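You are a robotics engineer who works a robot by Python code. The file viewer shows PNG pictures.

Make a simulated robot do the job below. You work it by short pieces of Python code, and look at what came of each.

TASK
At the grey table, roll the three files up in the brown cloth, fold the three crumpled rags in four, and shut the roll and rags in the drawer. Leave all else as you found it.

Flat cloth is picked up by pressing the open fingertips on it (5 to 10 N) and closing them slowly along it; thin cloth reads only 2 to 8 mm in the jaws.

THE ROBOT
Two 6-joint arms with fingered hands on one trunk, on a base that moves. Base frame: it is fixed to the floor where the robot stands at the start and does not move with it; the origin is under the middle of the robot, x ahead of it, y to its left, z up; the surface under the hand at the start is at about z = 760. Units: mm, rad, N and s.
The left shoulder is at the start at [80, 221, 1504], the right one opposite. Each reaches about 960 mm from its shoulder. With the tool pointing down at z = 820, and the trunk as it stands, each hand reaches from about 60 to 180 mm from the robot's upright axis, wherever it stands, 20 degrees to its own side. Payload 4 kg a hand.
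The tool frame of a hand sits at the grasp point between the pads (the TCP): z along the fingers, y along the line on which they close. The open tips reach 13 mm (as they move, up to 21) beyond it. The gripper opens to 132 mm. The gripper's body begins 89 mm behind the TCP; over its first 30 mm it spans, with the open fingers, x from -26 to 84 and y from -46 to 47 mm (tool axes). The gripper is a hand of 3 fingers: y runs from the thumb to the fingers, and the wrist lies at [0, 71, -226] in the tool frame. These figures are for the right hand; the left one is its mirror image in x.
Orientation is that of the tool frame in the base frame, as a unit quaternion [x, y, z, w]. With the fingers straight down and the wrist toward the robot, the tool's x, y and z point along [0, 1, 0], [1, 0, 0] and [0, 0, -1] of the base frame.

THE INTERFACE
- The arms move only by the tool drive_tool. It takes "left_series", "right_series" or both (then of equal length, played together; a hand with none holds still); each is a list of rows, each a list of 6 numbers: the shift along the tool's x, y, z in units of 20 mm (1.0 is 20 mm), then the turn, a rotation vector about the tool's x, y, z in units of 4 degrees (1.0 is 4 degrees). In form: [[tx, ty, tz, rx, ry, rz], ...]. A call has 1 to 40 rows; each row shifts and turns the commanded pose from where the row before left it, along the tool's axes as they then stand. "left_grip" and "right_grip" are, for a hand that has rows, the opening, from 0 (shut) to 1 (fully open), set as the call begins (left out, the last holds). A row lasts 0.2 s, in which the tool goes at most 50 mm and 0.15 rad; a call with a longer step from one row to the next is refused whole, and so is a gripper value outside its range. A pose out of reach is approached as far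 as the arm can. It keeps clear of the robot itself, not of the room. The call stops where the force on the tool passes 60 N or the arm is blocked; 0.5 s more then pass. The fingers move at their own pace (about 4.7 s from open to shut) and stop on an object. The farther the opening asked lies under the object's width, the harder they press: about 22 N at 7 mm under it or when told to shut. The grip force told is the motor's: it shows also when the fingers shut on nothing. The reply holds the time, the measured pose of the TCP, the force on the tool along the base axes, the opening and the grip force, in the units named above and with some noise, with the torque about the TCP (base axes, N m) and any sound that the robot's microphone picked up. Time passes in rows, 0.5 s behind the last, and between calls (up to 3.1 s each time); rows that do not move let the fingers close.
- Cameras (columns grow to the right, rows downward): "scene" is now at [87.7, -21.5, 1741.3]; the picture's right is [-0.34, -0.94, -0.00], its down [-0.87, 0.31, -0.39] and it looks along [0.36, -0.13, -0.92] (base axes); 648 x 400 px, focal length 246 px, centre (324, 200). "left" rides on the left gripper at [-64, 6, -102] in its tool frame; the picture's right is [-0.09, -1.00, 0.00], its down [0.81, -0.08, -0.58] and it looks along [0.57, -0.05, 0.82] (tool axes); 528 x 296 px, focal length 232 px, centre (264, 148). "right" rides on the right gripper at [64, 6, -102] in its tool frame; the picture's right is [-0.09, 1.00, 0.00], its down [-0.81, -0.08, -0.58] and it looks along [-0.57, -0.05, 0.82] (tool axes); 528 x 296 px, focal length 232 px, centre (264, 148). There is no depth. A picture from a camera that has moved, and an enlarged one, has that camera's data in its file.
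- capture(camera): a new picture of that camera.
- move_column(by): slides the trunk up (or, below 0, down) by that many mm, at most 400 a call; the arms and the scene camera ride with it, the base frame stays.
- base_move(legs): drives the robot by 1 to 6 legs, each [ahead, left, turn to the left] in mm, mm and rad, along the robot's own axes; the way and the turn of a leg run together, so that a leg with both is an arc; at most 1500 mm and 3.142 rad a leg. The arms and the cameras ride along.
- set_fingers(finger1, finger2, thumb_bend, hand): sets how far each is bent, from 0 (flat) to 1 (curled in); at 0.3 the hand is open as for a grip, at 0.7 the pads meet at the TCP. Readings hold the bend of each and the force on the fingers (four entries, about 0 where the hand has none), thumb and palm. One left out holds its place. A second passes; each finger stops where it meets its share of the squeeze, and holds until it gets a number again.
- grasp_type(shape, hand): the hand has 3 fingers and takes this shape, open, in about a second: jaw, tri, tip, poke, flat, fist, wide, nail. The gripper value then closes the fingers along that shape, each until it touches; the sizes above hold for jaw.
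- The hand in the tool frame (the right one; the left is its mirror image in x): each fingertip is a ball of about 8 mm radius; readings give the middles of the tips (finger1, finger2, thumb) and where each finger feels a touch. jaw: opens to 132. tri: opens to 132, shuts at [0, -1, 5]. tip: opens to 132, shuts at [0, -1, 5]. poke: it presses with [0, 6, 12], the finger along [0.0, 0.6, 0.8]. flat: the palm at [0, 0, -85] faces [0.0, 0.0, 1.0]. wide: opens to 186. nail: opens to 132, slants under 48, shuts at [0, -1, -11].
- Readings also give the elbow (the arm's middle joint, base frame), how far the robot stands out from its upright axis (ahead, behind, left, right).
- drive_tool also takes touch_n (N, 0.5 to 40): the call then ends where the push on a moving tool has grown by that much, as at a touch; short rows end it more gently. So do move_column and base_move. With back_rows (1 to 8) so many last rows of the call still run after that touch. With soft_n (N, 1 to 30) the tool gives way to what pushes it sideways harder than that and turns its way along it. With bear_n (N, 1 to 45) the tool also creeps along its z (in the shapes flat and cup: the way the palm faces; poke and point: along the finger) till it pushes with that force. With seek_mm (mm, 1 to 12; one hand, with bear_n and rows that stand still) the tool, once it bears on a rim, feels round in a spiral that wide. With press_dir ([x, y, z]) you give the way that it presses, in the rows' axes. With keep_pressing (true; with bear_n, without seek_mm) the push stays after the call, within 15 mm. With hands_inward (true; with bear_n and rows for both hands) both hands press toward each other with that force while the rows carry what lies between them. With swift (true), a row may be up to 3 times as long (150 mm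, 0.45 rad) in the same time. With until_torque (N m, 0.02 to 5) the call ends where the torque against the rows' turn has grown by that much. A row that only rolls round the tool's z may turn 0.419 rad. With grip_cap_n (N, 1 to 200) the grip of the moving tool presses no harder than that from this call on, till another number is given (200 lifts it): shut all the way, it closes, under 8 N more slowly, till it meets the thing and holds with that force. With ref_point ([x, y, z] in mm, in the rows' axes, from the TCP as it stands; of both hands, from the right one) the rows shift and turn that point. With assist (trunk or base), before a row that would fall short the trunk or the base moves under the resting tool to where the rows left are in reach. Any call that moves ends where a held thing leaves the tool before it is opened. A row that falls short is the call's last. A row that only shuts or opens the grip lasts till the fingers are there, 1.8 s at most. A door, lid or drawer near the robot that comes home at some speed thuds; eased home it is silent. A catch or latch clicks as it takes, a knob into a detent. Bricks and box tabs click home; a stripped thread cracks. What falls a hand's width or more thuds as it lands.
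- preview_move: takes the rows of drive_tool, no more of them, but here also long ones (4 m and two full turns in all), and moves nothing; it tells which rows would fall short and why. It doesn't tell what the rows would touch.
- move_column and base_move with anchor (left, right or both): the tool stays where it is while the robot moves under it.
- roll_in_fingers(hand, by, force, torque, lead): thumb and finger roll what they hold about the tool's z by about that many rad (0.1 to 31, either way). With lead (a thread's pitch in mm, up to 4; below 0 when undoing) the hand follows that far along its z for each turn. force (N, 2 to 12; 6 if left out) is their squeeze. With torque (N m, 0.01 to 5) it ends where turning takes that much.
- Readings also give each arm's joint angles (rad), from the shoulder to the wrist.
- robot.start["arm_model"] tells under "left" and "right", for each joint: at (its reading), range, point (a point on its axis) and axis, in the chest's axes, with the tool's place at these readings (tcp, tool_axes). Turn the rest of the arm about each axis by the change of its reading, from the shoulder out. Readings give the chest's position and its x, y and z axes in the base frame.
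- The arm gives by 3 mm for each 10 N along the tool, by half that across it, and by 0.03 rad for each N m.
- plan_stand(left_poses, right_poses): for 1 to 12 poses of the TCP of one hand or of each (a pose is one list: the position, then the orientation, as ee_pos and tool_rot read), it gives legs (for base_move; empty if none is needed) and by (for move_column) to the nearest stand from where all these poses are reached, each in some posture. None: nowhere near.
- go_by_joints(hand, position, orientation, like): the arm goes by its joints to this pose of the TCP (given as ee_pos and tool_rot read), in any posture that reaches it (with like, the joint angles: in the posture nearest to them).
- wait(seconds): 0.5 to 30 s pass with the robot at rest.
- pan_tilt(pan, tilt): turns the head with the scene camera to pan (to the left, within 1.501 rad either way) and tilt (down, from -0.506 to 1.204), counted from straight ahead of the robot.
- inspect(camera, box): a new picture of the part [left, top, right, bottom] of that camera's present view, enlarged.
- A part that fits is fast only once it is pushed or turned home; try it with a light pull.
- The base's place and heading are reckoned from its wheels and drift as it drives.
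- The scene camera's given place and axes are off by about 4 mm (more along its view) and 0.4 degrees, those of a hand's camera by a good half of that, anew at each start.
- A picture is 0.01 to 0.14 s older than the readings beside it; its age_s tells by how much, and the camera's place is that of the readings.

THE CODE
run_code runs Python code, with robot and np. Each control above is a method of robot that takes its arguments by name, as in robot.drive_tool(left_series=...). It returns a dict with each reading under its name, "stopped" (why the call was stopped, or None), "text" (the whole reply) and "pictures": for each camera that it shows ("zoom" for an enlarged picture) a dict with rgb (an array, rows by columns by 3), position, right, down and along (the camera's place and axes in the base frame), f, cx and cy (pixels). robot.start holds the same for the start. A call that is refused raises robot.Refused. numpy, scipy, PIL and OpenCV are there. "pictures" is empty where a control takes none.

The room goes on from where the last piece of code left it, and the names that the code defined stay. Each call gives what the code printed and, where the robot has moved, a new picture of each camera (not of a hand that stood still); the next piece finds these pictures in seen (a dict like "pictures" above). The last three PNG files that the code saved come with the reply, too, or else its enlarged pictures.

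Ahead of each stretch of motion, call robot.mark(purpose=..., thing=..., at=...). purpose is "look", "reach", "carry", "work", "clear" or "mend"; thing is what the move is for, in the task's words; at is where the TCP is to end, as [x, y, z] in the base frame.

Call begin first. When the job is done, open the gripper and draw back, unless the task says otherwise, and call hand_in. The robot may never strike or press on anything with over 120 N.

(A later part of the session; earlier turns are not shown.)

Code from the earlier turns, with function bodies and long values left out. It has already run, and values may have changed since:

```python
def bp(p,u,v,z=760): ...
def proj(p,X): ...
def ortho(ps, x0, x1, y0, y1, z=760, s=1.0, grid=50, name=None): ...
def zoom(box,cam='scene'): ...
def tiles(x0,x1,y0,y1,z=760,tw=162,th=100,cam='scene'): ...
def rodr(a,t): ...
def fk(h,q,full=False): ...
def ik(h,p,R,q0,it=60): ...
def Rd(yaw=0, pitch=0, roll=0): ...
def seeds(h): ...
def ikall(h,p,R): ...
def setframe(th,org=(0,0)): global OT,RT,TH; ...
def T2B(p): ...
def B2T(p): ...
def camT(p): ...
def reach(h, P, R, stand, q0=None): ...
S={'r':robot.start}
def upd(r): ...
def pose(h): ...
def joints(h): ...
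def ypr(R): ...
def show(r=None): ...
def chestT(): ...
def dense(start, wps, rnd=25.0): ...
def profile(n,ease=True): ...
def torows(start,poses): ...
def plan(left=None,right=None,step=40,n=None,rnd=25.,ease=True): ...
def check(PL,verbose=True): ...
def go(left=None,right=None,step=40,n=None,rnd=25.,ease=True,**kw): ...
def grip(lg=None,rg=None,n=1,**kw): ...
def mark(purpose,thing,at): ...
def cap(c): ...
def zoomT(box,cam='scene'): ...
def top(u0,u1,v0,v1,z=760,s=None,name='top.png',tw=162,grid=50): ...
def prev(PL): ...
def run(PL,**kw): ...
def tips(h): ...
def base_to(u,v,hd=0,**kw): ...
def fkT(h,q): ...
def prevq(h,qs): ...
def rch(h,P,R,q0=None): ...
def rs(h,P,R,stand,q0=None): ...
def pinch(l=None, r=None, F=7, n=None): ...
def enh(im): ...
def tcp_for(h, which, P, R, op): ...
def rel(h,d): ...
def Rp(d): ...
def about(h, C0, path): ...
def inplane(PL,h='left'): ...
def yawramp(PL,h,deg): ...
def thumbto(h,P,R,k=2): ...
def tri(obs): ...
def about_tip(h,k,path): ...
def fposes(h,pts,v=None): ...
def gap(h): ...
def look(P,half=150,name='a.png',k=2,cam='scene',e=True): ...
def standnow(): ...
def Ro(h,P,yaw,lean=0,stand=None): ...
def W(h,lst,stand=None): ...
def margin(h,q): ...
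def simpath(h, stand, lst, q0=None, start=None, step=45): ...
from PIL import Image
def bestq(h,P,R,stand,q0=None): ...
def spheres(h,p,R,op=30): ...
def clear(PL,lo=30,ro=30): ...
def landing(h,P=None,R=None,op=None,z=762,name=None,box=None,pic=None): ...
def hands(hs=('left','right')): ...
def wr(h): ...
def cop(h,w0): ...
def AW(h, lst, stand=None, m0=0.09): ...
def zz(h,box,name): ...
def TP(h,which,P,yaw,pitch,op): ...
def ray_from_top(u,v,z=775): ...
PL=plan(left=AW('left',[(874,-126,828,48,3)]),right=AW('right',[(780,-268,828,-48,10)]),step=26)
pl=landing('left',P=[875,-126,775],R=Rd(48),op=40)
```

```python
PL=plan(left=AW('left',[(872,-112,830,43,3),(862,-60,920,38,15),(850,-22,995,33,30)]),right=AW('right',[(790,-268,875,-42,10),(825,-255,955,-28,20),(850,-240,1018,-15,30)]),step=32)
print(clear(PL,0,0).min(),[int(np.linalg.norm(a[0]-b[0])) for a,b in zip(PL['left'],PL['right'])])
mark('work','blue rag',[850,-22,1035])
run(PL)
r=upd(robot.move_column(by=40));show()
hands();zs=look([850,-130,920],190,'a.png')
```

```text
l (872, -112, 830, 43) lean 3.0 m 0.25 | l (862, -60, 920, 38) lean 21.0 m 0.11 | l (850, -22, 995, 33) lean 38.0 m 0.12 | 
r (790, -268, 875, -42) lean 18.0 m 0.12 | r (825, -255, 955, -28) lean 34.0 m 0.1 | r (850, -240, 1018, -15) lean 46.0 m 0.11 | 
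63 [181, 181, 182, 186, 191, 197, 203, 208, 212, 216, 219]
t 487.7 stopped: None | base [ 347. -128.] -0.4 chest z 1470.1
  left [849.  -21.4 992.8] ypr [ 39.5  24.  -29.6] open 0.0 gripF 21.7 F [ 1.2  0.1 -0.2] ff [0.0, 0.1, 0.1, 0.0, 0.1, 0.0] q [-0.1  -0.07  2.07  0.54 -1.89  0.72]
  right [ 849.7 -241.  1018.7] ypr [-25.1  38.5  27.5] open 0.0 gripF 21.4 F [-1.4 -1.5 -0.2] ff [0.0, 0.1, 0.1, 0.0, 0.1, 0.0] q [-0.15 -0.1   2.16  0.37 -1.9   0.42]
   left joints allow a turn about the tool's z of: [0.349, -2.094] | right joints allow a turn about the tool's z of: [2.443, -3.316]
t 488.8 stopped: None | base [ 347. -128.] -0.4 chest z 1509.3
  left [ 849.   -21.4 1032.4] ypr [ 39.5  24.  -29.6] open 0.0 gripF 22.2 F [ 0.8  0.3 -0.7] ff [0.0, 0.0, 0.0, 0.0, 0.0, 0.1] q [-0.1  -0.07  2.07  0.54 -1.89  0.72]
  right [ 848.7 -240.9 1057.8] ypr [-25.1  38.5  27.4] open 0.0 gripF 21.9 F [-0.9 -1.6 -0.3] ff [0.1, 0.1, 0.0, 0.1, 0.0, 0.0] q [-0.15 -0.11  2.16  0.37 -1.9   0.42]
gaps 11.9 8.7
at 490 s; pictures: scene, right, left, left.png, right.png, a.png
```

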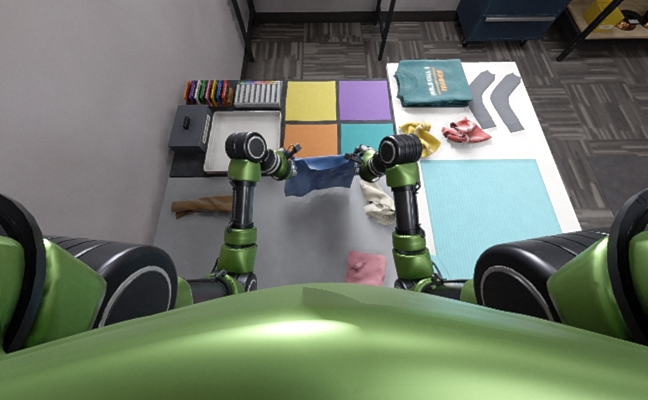

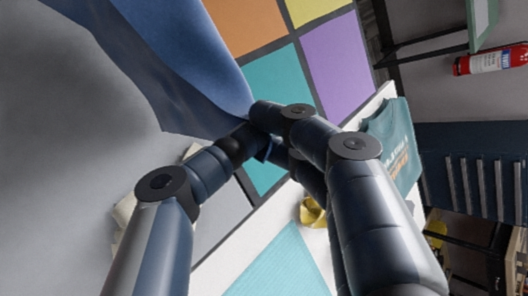

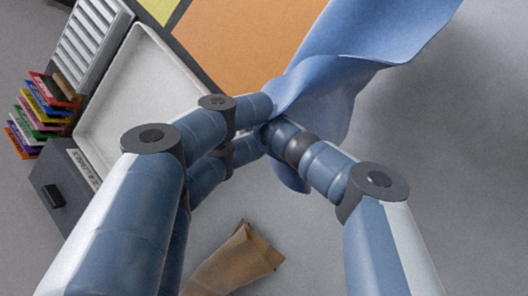

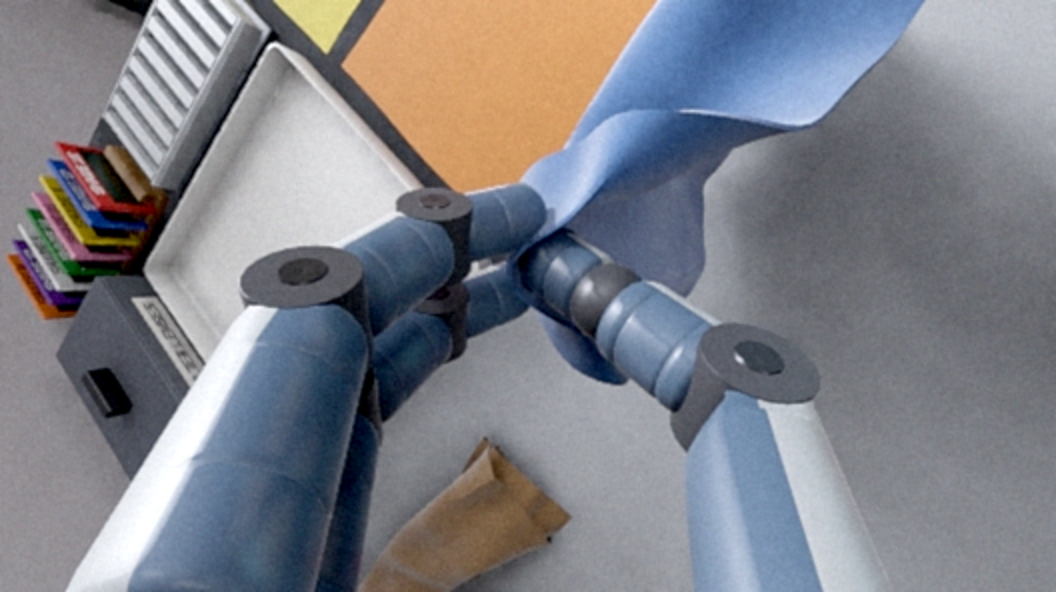

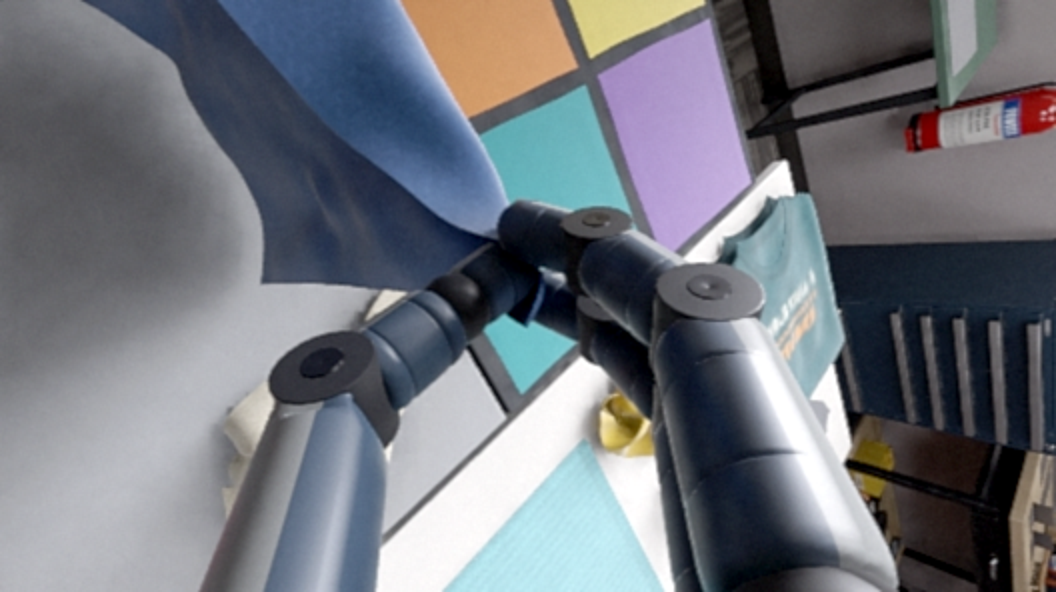

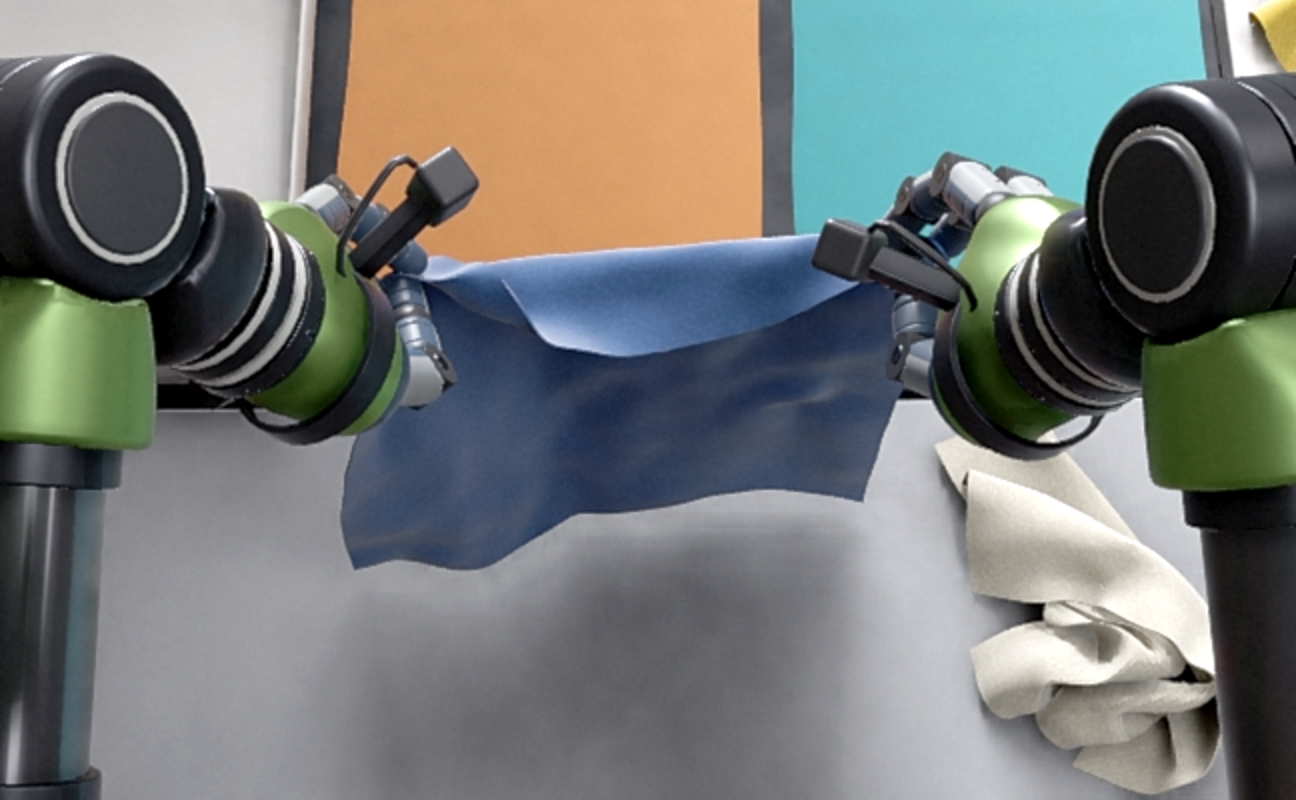

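```python
print('corner R',tri([(zs,863/2,500/2),(S['right_pic'],131,141)]))
mark('carry','blue rag',[655,85,1032])
h=np.radians(S['r']['robot x, y, heading'][2])
base_to(150,-22)
hands();zs=look([650,-25,900],190,'a.png')
```

```text
corner R (array([ 806.9, -226.9,  907.9]), [2.7, 2.7])
t 492.0 stopped: None | base [141. -23.] -0.1 chest z 1509.3
  left [ 641.5   87.1 1033.6] ypr [ 39.9  24.4 -29.8] open 0.0 gripF 21.4 F [ 1.3 -0.1 -0.5] ff [0.0, 0.1, 0.0, 0.0, 0.0, 0.0] q [-0.1  -0.07  2.07  0.54 -1.89  0.72]
  right [ 641.8 -131.6 1059.7] ypr [-24.6  38.5  27.4] open 0.0 gripF 22.0 F [-1.4 -2.1 -0.2] ff [0.0, 0.0, 0.0, 0.0, 0.1, 0.1] q [-0.14 -0.1   2.17  0.37 -1.91  0.42]
gaps 11.9 8.7
at 493 s; pictures: scene, right, left, left.png, right.png, a.png
```

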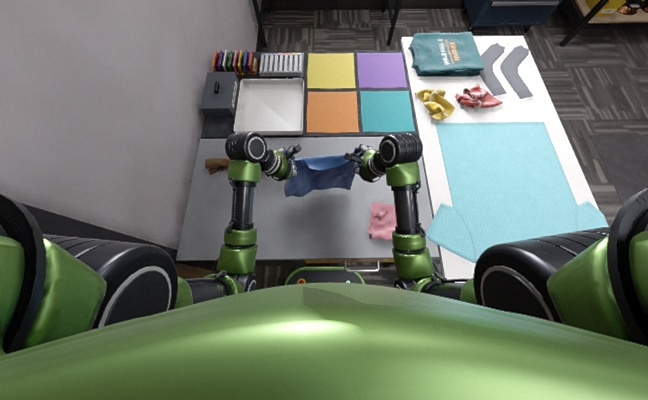

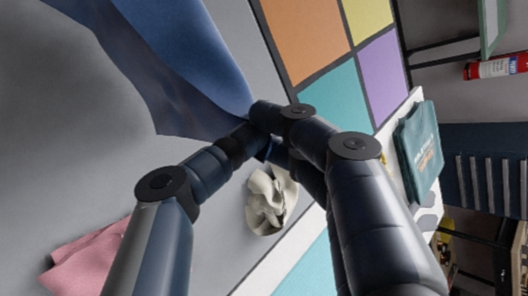

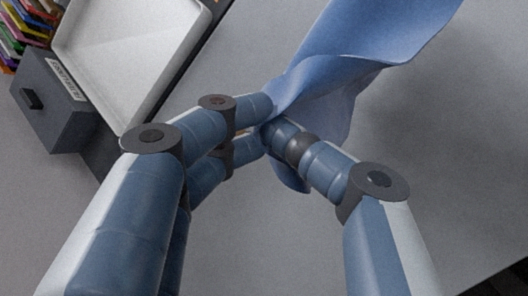

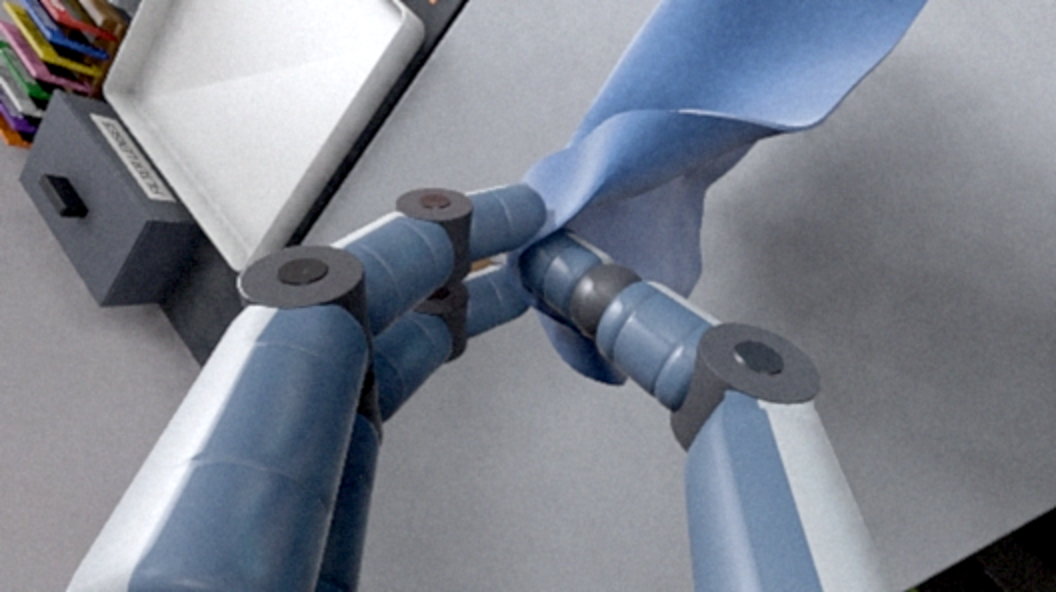

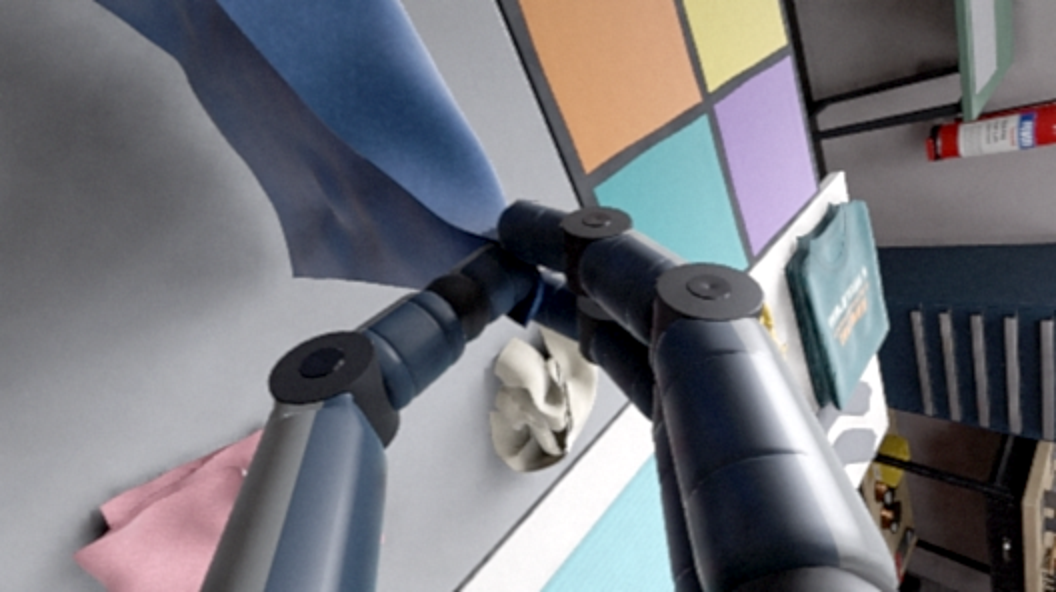

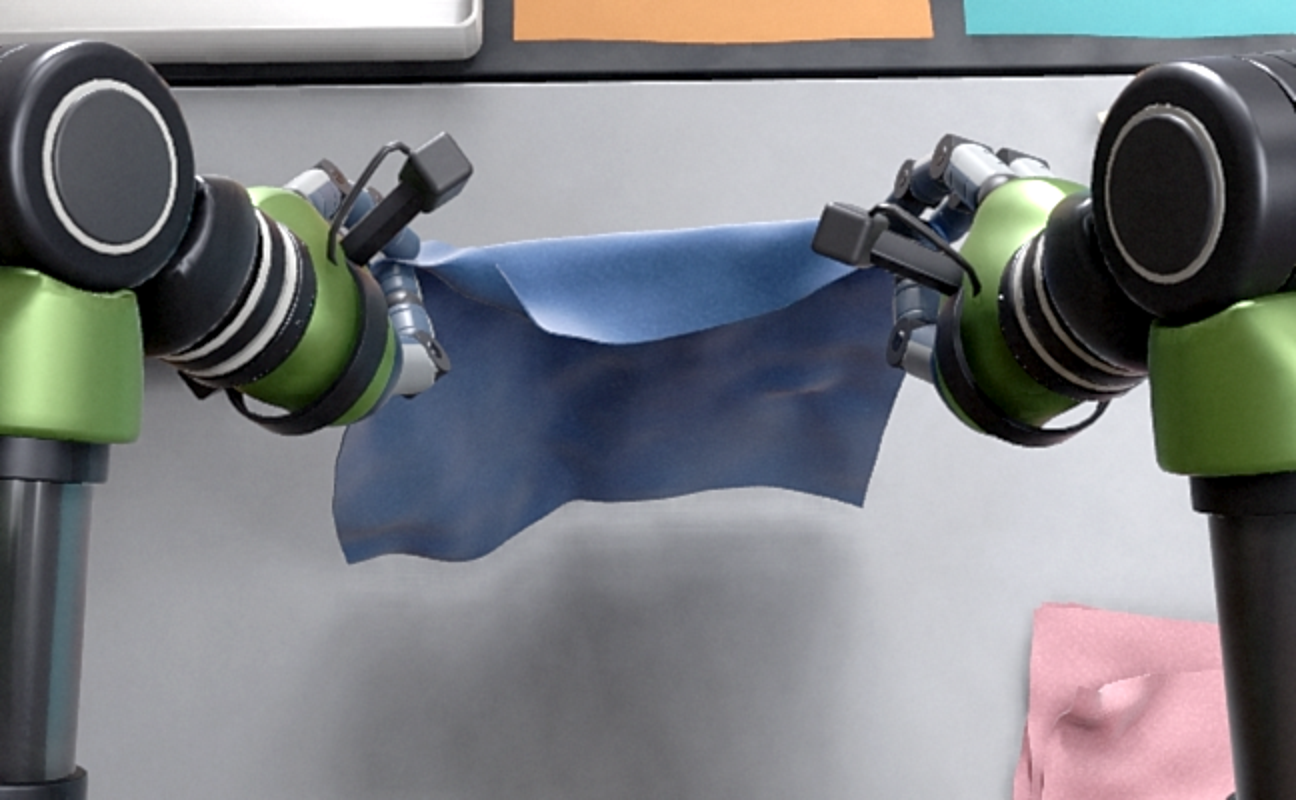

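```python
show()
```

```text
t 492.0 stopped: None | base [141. -23.] -0.1 chest z 1509.3
  left [ 641.5   87.1 1033.6] ypr [ 39.9  24.4 -29.8] open 0.0 gripF 21.4 F [ 1.3 -0.1 -0.5] ff [0.0, 0.1, 0.0, 0.0, 0.0, 0.0] q [-0.1  -0.07  2.07  0.54 -1.89  0.72]
  right [ 641.8 -131.6 1059.7] ypr [-24.6  38.5  27.4] open 0.0 gripF 22.0 F [-1.4 -2.1 -0.2] ff [0.0, 0.0, 0.0, 0.0, 0.1, 0.1] q [-0.14 -0.1   2.17  0.37 -1.91  0.42]
at 493 s; pictures: none, as the robot has not moved
```

```python
hands()
z=look([640,-20,920],half=260,name='a.png')
```

```text
gaps 11.9 8.7
at 495 s; pictures: left.png, right.png, a.png
```

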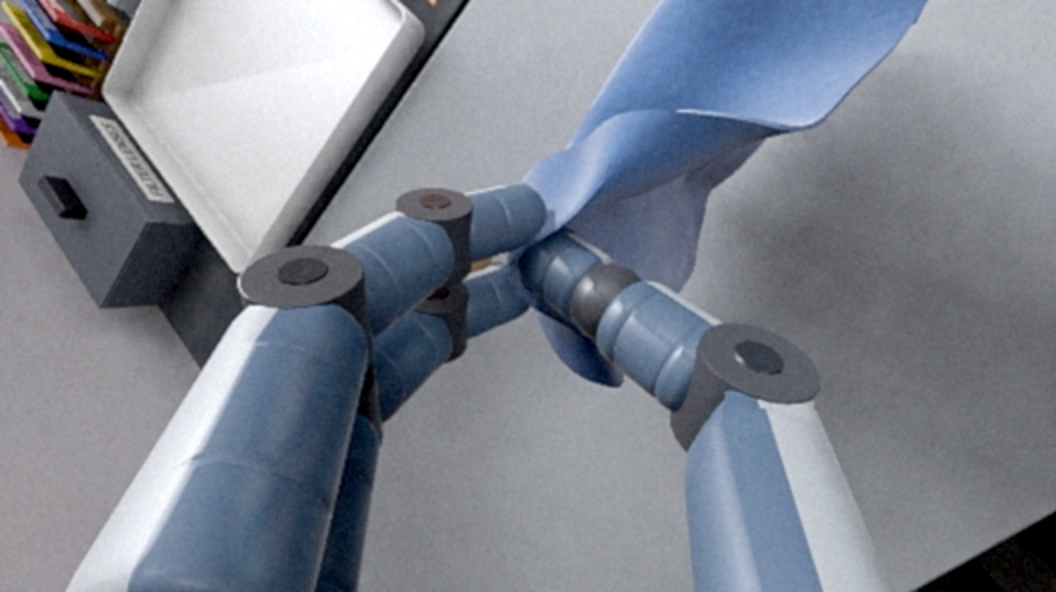

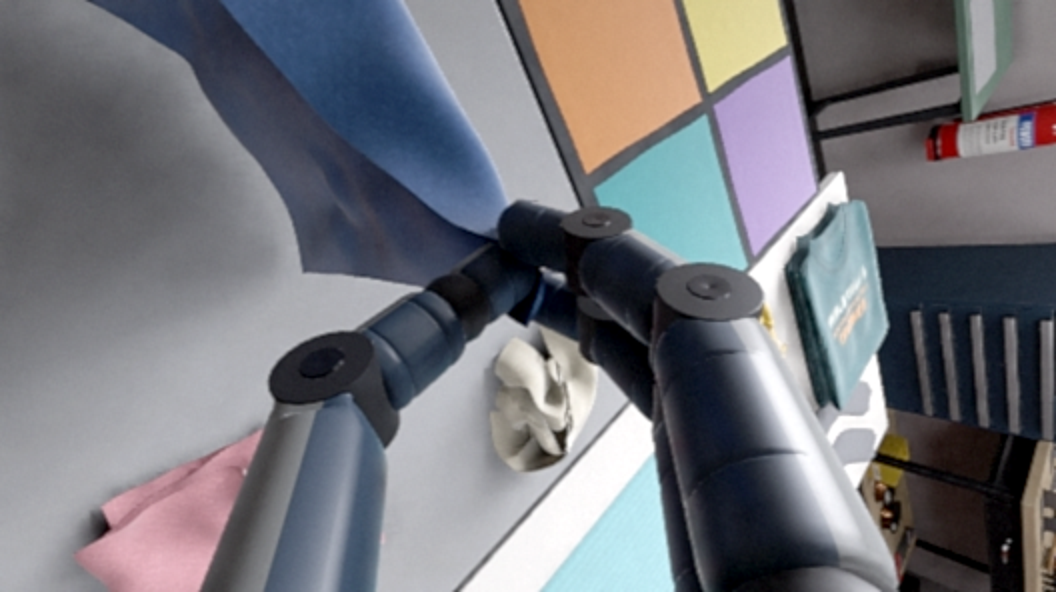

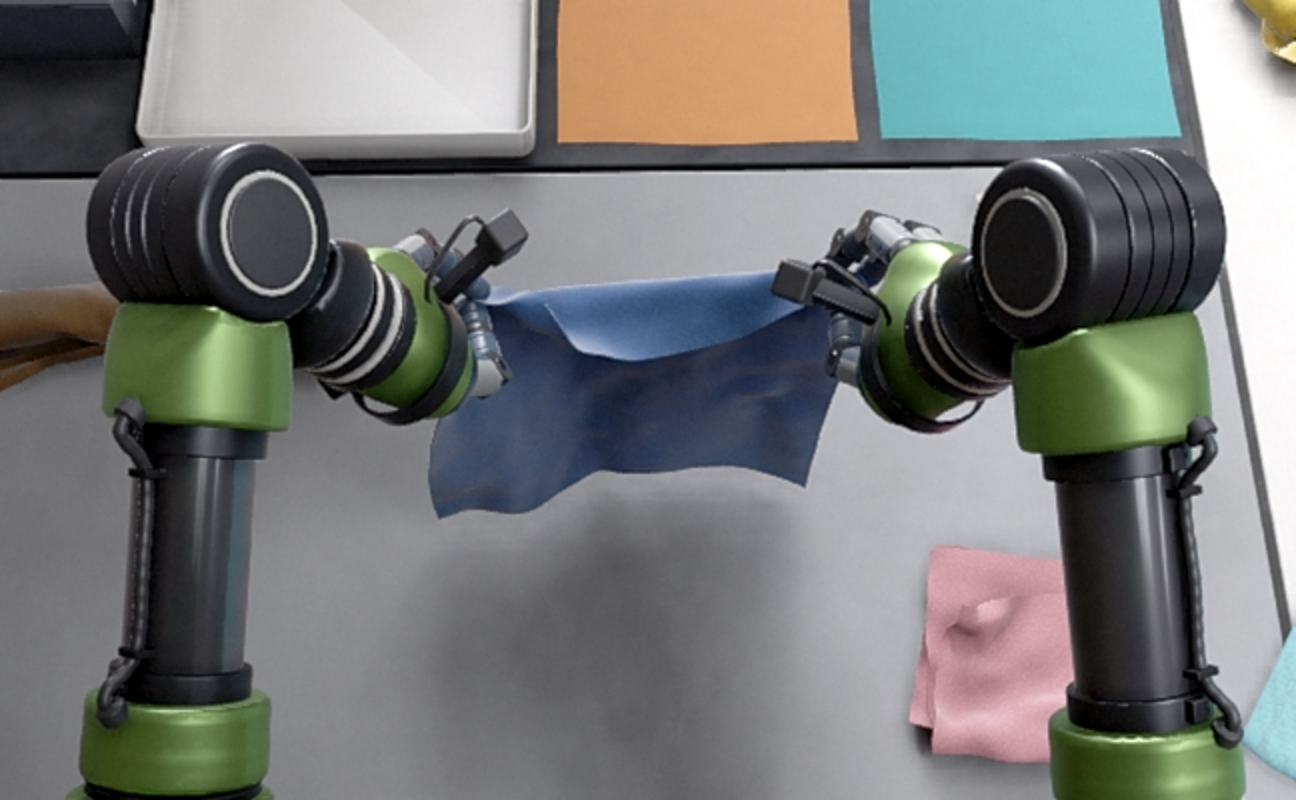

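```python
zs=z
print(tri([(zs,806/2,486/2),(S['right_pic'],302/2,270/2)]))
print(tri([(zs,438/2,517/2),(S['left_pic'],688/2,288/2)]))
for zz_ in (780,820,860,900,940):
    a=bp(zs,806/2,486/2,zz_);b=bp(zs,438/2,517/2,zz_)
    print(zz_,np.round(a),np.round(b),round(np.linalg.norm(a-b)),'Rcam',np.round(proj(S['right_pic'],a)*2),np.round(proj(S['right_pic'],b)*2),'Lcam',np.round(proj(S['left_pic'],b)*2),np.round(proj(S['left_pic'],a)*2))
```

```text
(array([ 635.6, -132.7,  791.9]), [0.7, 0.7])
(array([606.1, 101.6, 823. ]), [28.8, 28.8])
780 [ 641. -135.  780.] [616. 137. 780.] 273 Rcam [307. 270.] [ -45. -163.] Lcam [627. 339.] [913.  20.]
820 [ 624. -130.  820.] [600. 130. 820.] 261 Rcam [292. 278.] [-118. -210.] Lcam [641. 358.] [962.   9.]
860 [ 607. -126.  860.] [584. 124. 860.] 250 Rcam [271. 288.] [-225. -280.] Lcam [658. 383.] [1029.   -6.]
900 [ 590. -121.  900.] [568. 117. 900.] 239 Rcam [242. 303.] [-396. -392.] Lcam [682. 416.] [1127.  -28.]
940 [ 573. -116.  940.] [552. 110. 940.] 227 Rcam [199. 325.] [-714. -600.] Lcam [716. 464.] [1285.  -64.]
at 495 s; pictures: none, as the robot has not moved
```

```python
Lw=AW('left',[(612,97,1006,33),(555,104,980,33),(492,106,932,33),(440,106,872,33)])
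Rw=AW('right',[(612,-133,1029,-15),(555,-129,1000,-15),(492,-128,950,-15),(440,-128,888,-15)])
PL=plan(left=Lw,right=Rw,step=30)
print(len(PL['left']),prev(PL),clear(PL,0,0))
for a,b in zip(PL['left'],PL['right']): print(np.round(a[0]),np.round(b[0]),round(np.linalg.norm(a[0]-b[0])))
```

```text
l (612, 97, 1006, 33) lean 34.0 m 0.11 | l (555, 104, 980, 33) lean 30.0 m 0.11 | l (492, 106, 932, 33) lean 22.0 m 0.03 | l (440, 106, 872, 33) lean 10.0 m 0.03 | 
r (612, -133, 1029, -15) lean 42.0 m 0.11 | r (555, -129, 1000, -15) lean 38.0 m 0.13 | r (492, -128, 950, -15) lean 28.0 m 0.1 | r (440, -128, 888, -15) lean 18.0 m 0.11 | 
11 [] [104 108 111 113 114 112 111 108 105 102 100]
[ 634.   90. 1026.] [ 634. -132. 1052.] 223
[ 617.   95. 1012.] [ 617. -132. 1036.] 228
[594.  99. 998.] [ 594. -132. 1020.] 232
[569. 102. 986.] [ 569. -130. 1007.] 233
[545. 104. 972.] [ 545. -129.  992.] 234
[522. 105. 955.] [ 522. -128.  974.] 234
[501. 106. 938.] [ 501. -128.  956.] 235
[480. 106. 918.] [ 480. -128.  936.] 235
[462. 106. 897.] [ 462. -128.  914.] 235
[447. 106. 880.] [ 447. -128.  897.] 235
[440. 106. 872.] [ 440. -128.  888.] 235
at 495 s; pictures: scene
```

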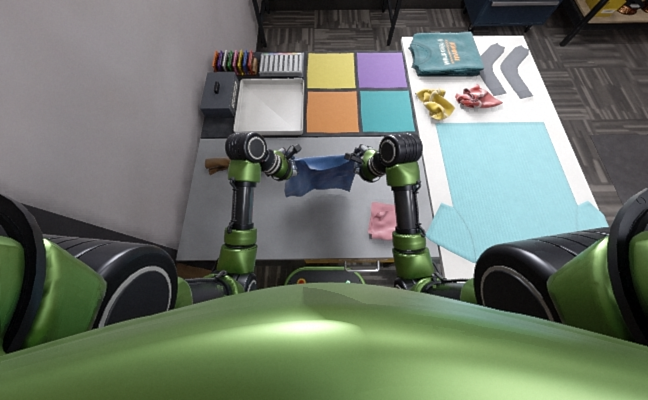

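```python
Lw=AW('left',[(612,96,1006,33),(555,101,980,33),(492,102,932,33),(440,102,872,33)])
Rw=AW('right',[(612,-133,1029,-15),(555,-129,1000,-15),(492,-128,950,-15),(440,-128,888,-15)])
PL=plan(left=Lw,right=Rw,step=30)
mark('work','blue rag',(440,102,872))
run(PL)
hands()
z=look([540,-10,790],half=230,name='a.png')
```

```text
l (612, 96, 1006, 33) lean 34.0 m 0.11 | l (555, 101, 980, 33) lean 30.0 m 0.11 | l (492, 102, 932, 33) lean 22.0 m 0.03 | l (440, 102, 872, 33) lean 10.0 m 0.03 | 
r (612, -133, 1029, -15) lean 42.0 m 0.11 | r (555, -129, 1000, -15) lean 38.0 m 0.13 | r (492, -128, 950, -15) lean 28.0 m 0.1 | r (440, -128, 888, -15) lean 18.0 m 0.11 | 
t 498.4 stopped: None | base [141. -23.] -0.1 chest z 1509.3
  left [441.1 101.9 871.8] ypr [33.3  5.3 -8.6] open 0.0 gripF 22.0 F [1.  1.  1.5] ff [0.0, 0.1, 0.0, 0.0, 0.0, 0.0] q [-0.16 -0.36  1.91  0.52 -1.9   0.77]
  right [ 441.9 -128.3  887.6] ypr [-16.4  13.1  12.4] open 0.0 gripF 22.1 F [-0.8 -1.3 -0.7] ff [0.0, 0.0, 0.0, 0.1, 0.0, 0.0] q [-0.28 -0.39  1.99  0.42 -1.9   0.54]
   left joints allow a turn about the tool's z of: [0.349, -1.92] | right joints allow a turn about the tool's z of: [2.094, -3.665]
gaps 11.9 8.2
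at 499 s; pictures: scene, right, left, left.png, right.png, a.png
```

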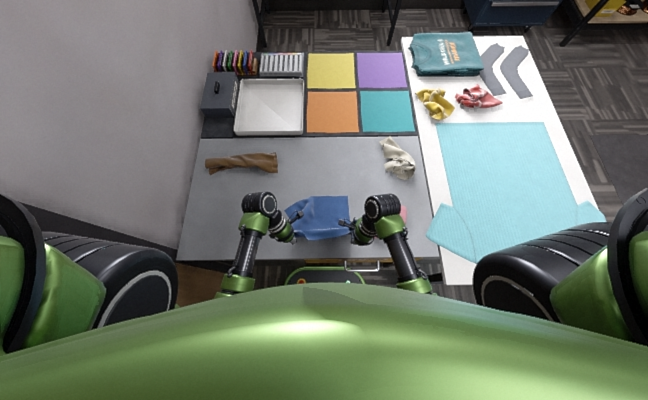

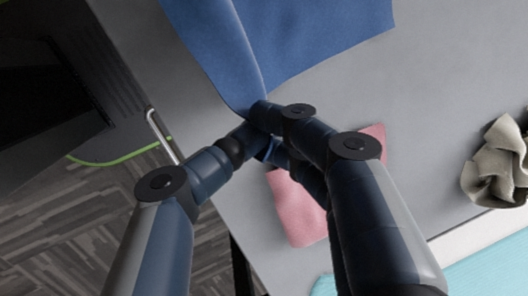

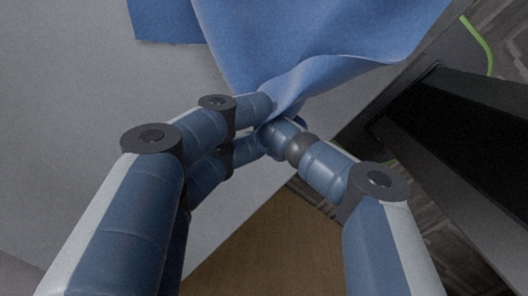

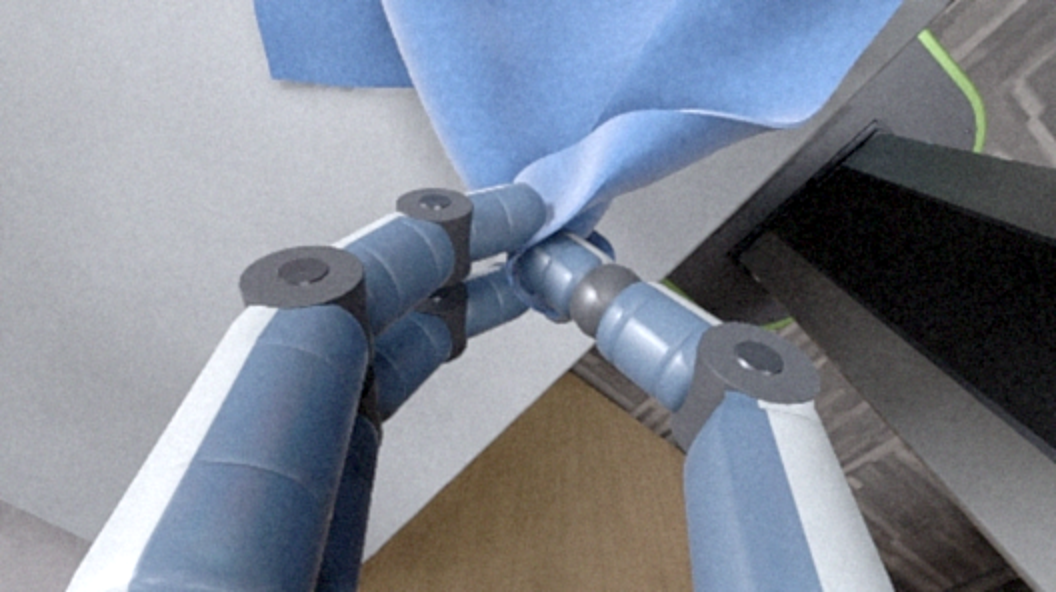

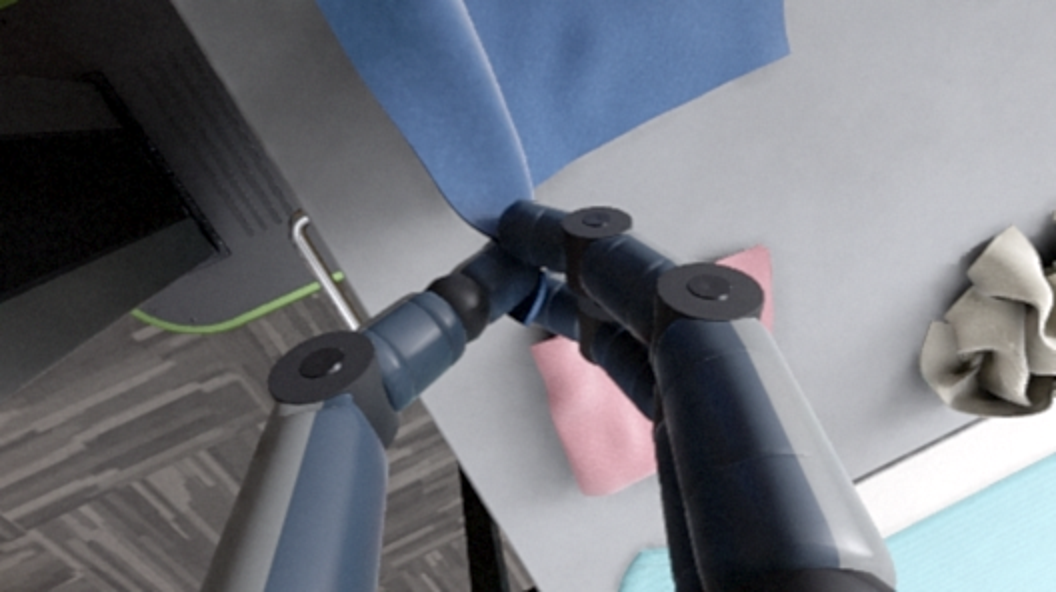

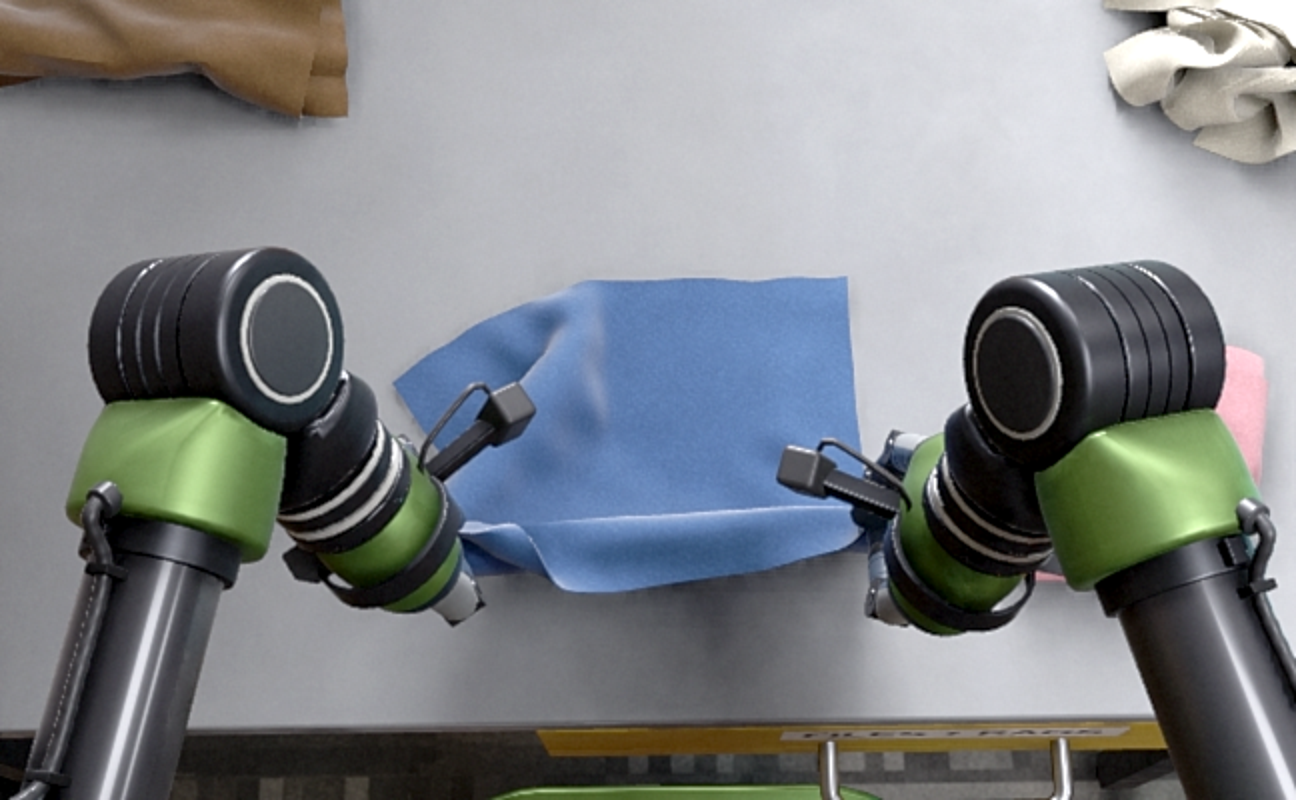

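```python
top(380,700,-220,220,z=762,name='top.png',tw=81)
for nm,px in dict(BL=(394,383),BR=(847,277),kink=(585,281),ledge=(415,420)).items(): print(nm,np.round(bp(z,px[0]/2,px[1]/2,762)))
print(np.round(bp(S['left_pic'],271/2,78/2,762)),np.round(bp(S['left_pic'],410/2,88/2,762)),np.round(bp(S['right_pic'],789/2,52/2,762)))
print(tri([(z,394/2,383/2),(S['left_pic'],271/2,78/2)]))
```

```text
BL [563. 144. 762.]
BR [ 630. -128.  762.]
kink [628.  31. 762.]
ledge [540. 130. 762.]
[566. 146. 762.] [514. 109. 762.] [ 621. -127.  762.]
(array([558.7, 141.1, 775.4]), [0.8, 0.8])
at 499 s; pictures: top.png
```

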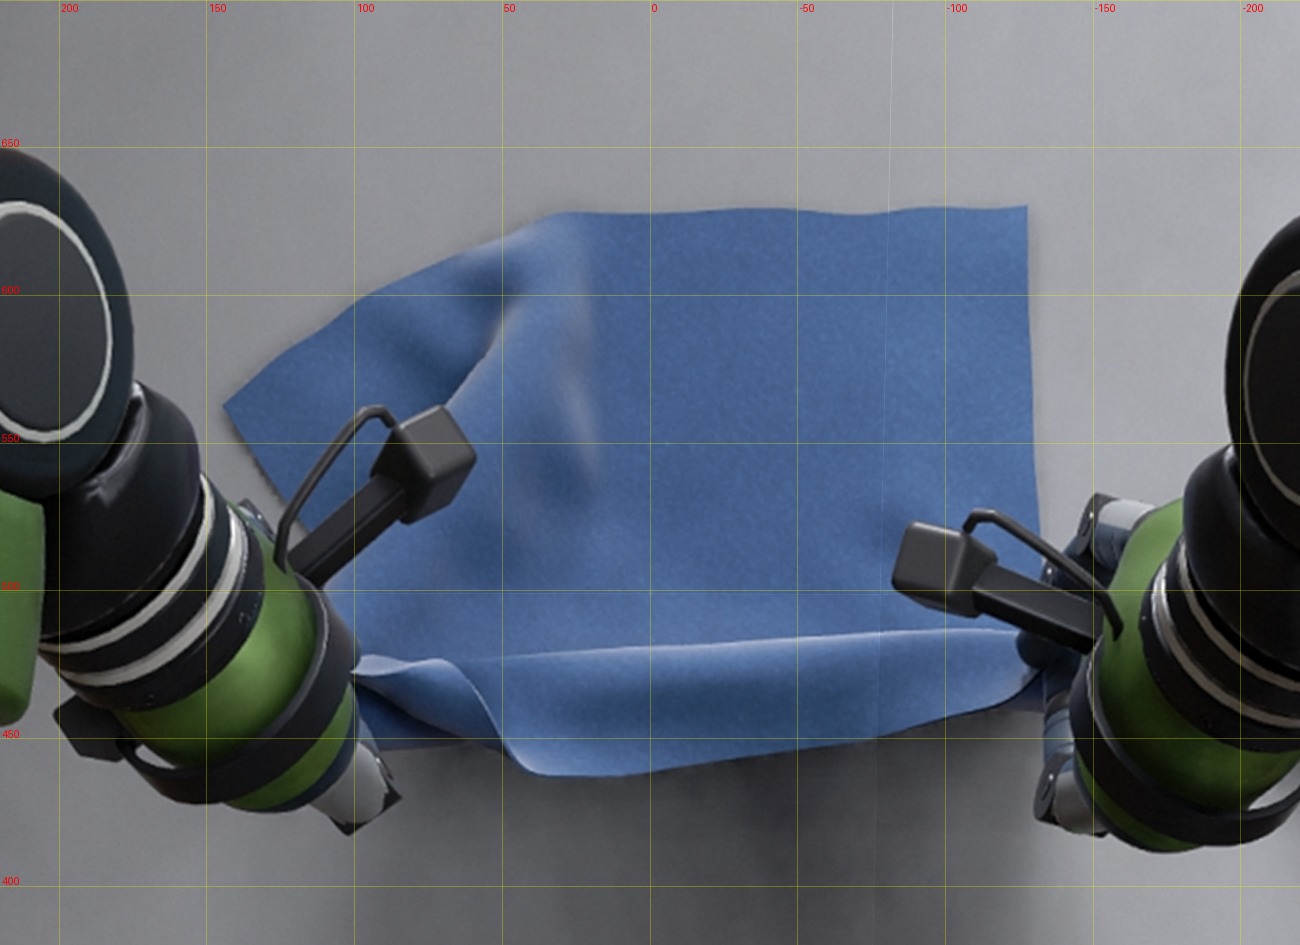

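```python
for cand in ([(410,106,892,33),(375,106,890,33)],[(410,106,892,40),(375,106,890,45)]):
    Lw=AW('left',cand)
    Rw=AW('right',[(412,-125,892,-18),(380,-125,890,-22)])
    PL=plan(left=Lw,right=Rw,step=22)
    print(len(PL['left']),prev(PL),clear(PL,0,0))
```

```text
l (410, 106, 892, 33) lean 12.0 m -0.04 | l (375, 106, 890, 33) lean 8.0 m -0.08 | 
r (412, -125, 892, -18) lean 16.0 m 0.11 | r (380, -125, 890, -22) lean 12.0 m 0.11 | 
5 [] [97 97 97 95 95]
l (410, 106, 892, 40) lean 8.0 m -0.04 | l (375, 106, 890, 45) lean 2.0 m -0.07 | 
r (412, -125, 892, -18) lean 16.0 m 0.11 | r (380, -125, 890, -22) lean 12.0 m 0.11 | 
6 [] [ 98 100 101 102 102 102]
at 499 s; pictures: scene
```

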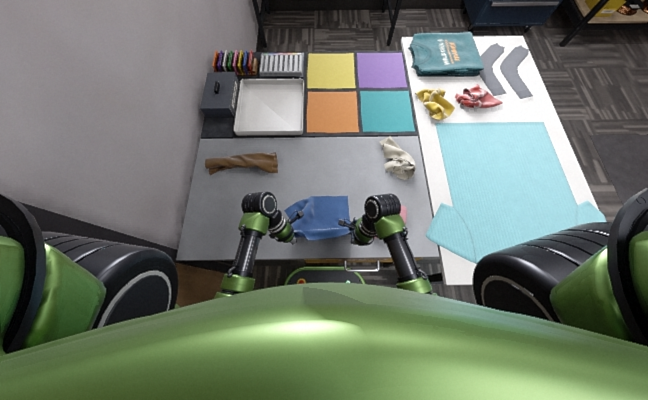

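```python
Lw=AW('left',[(412,106,892,33),(380,107,890,33)])
Rw=AW('right',[(414,-124,892,-18),(384,-123,890,-20)])
PL=plan(left=Lw,right=Rw,step=22)
mark('work','blue rag',(380,107,890))
run(PL)
hands()
z=look([500,-10,790],half=230,name='a.png')
```

```text
l (412, 106, 892, 33) lean 12.0 m -0.04 | l (380, 107, 890, 33) lean 10.0 m -0.06 | 
r (414, -124, 892, -18) lean 16.0 m 0.11 | r (384, -123, 890, -20) lean 12.0 m 0.1 | 
t 500.6 stopped: None | base [141. -23.] -0.1 chest z 1509.3
  left [379.9 106.9 889.9] ypr [33.4  4.7 -8.7] open 0.0 gripF 22.1 F [0.8 0.9 0.8] ff [0.0, 0.0, 0.0, 0.0, 0.1, 0.0] q [-0.18 -0.52  2.06  0.54 -1.89  0.78]
  right [ 384.  -123.4  890.1] ypr [-20.5   6.7  10. ] open 0.0 gripF 22.3 F [-0.4 -0.4 -1.4] ff [0.0, 0.0, 0.0, 0.0, 0.0, 0.0] q [-0.34 -0.48  2.04  0.5  -1.91  0.72]
   left joints allow a turn about the tool's z of: [0.349, -1.745] | right joints allow a turn about the tool's z of: [1.92, -0.349]
gaps 11.9 8.2
at 501 s; pictures: scene, right, left, left.png, right.png, a.png
```

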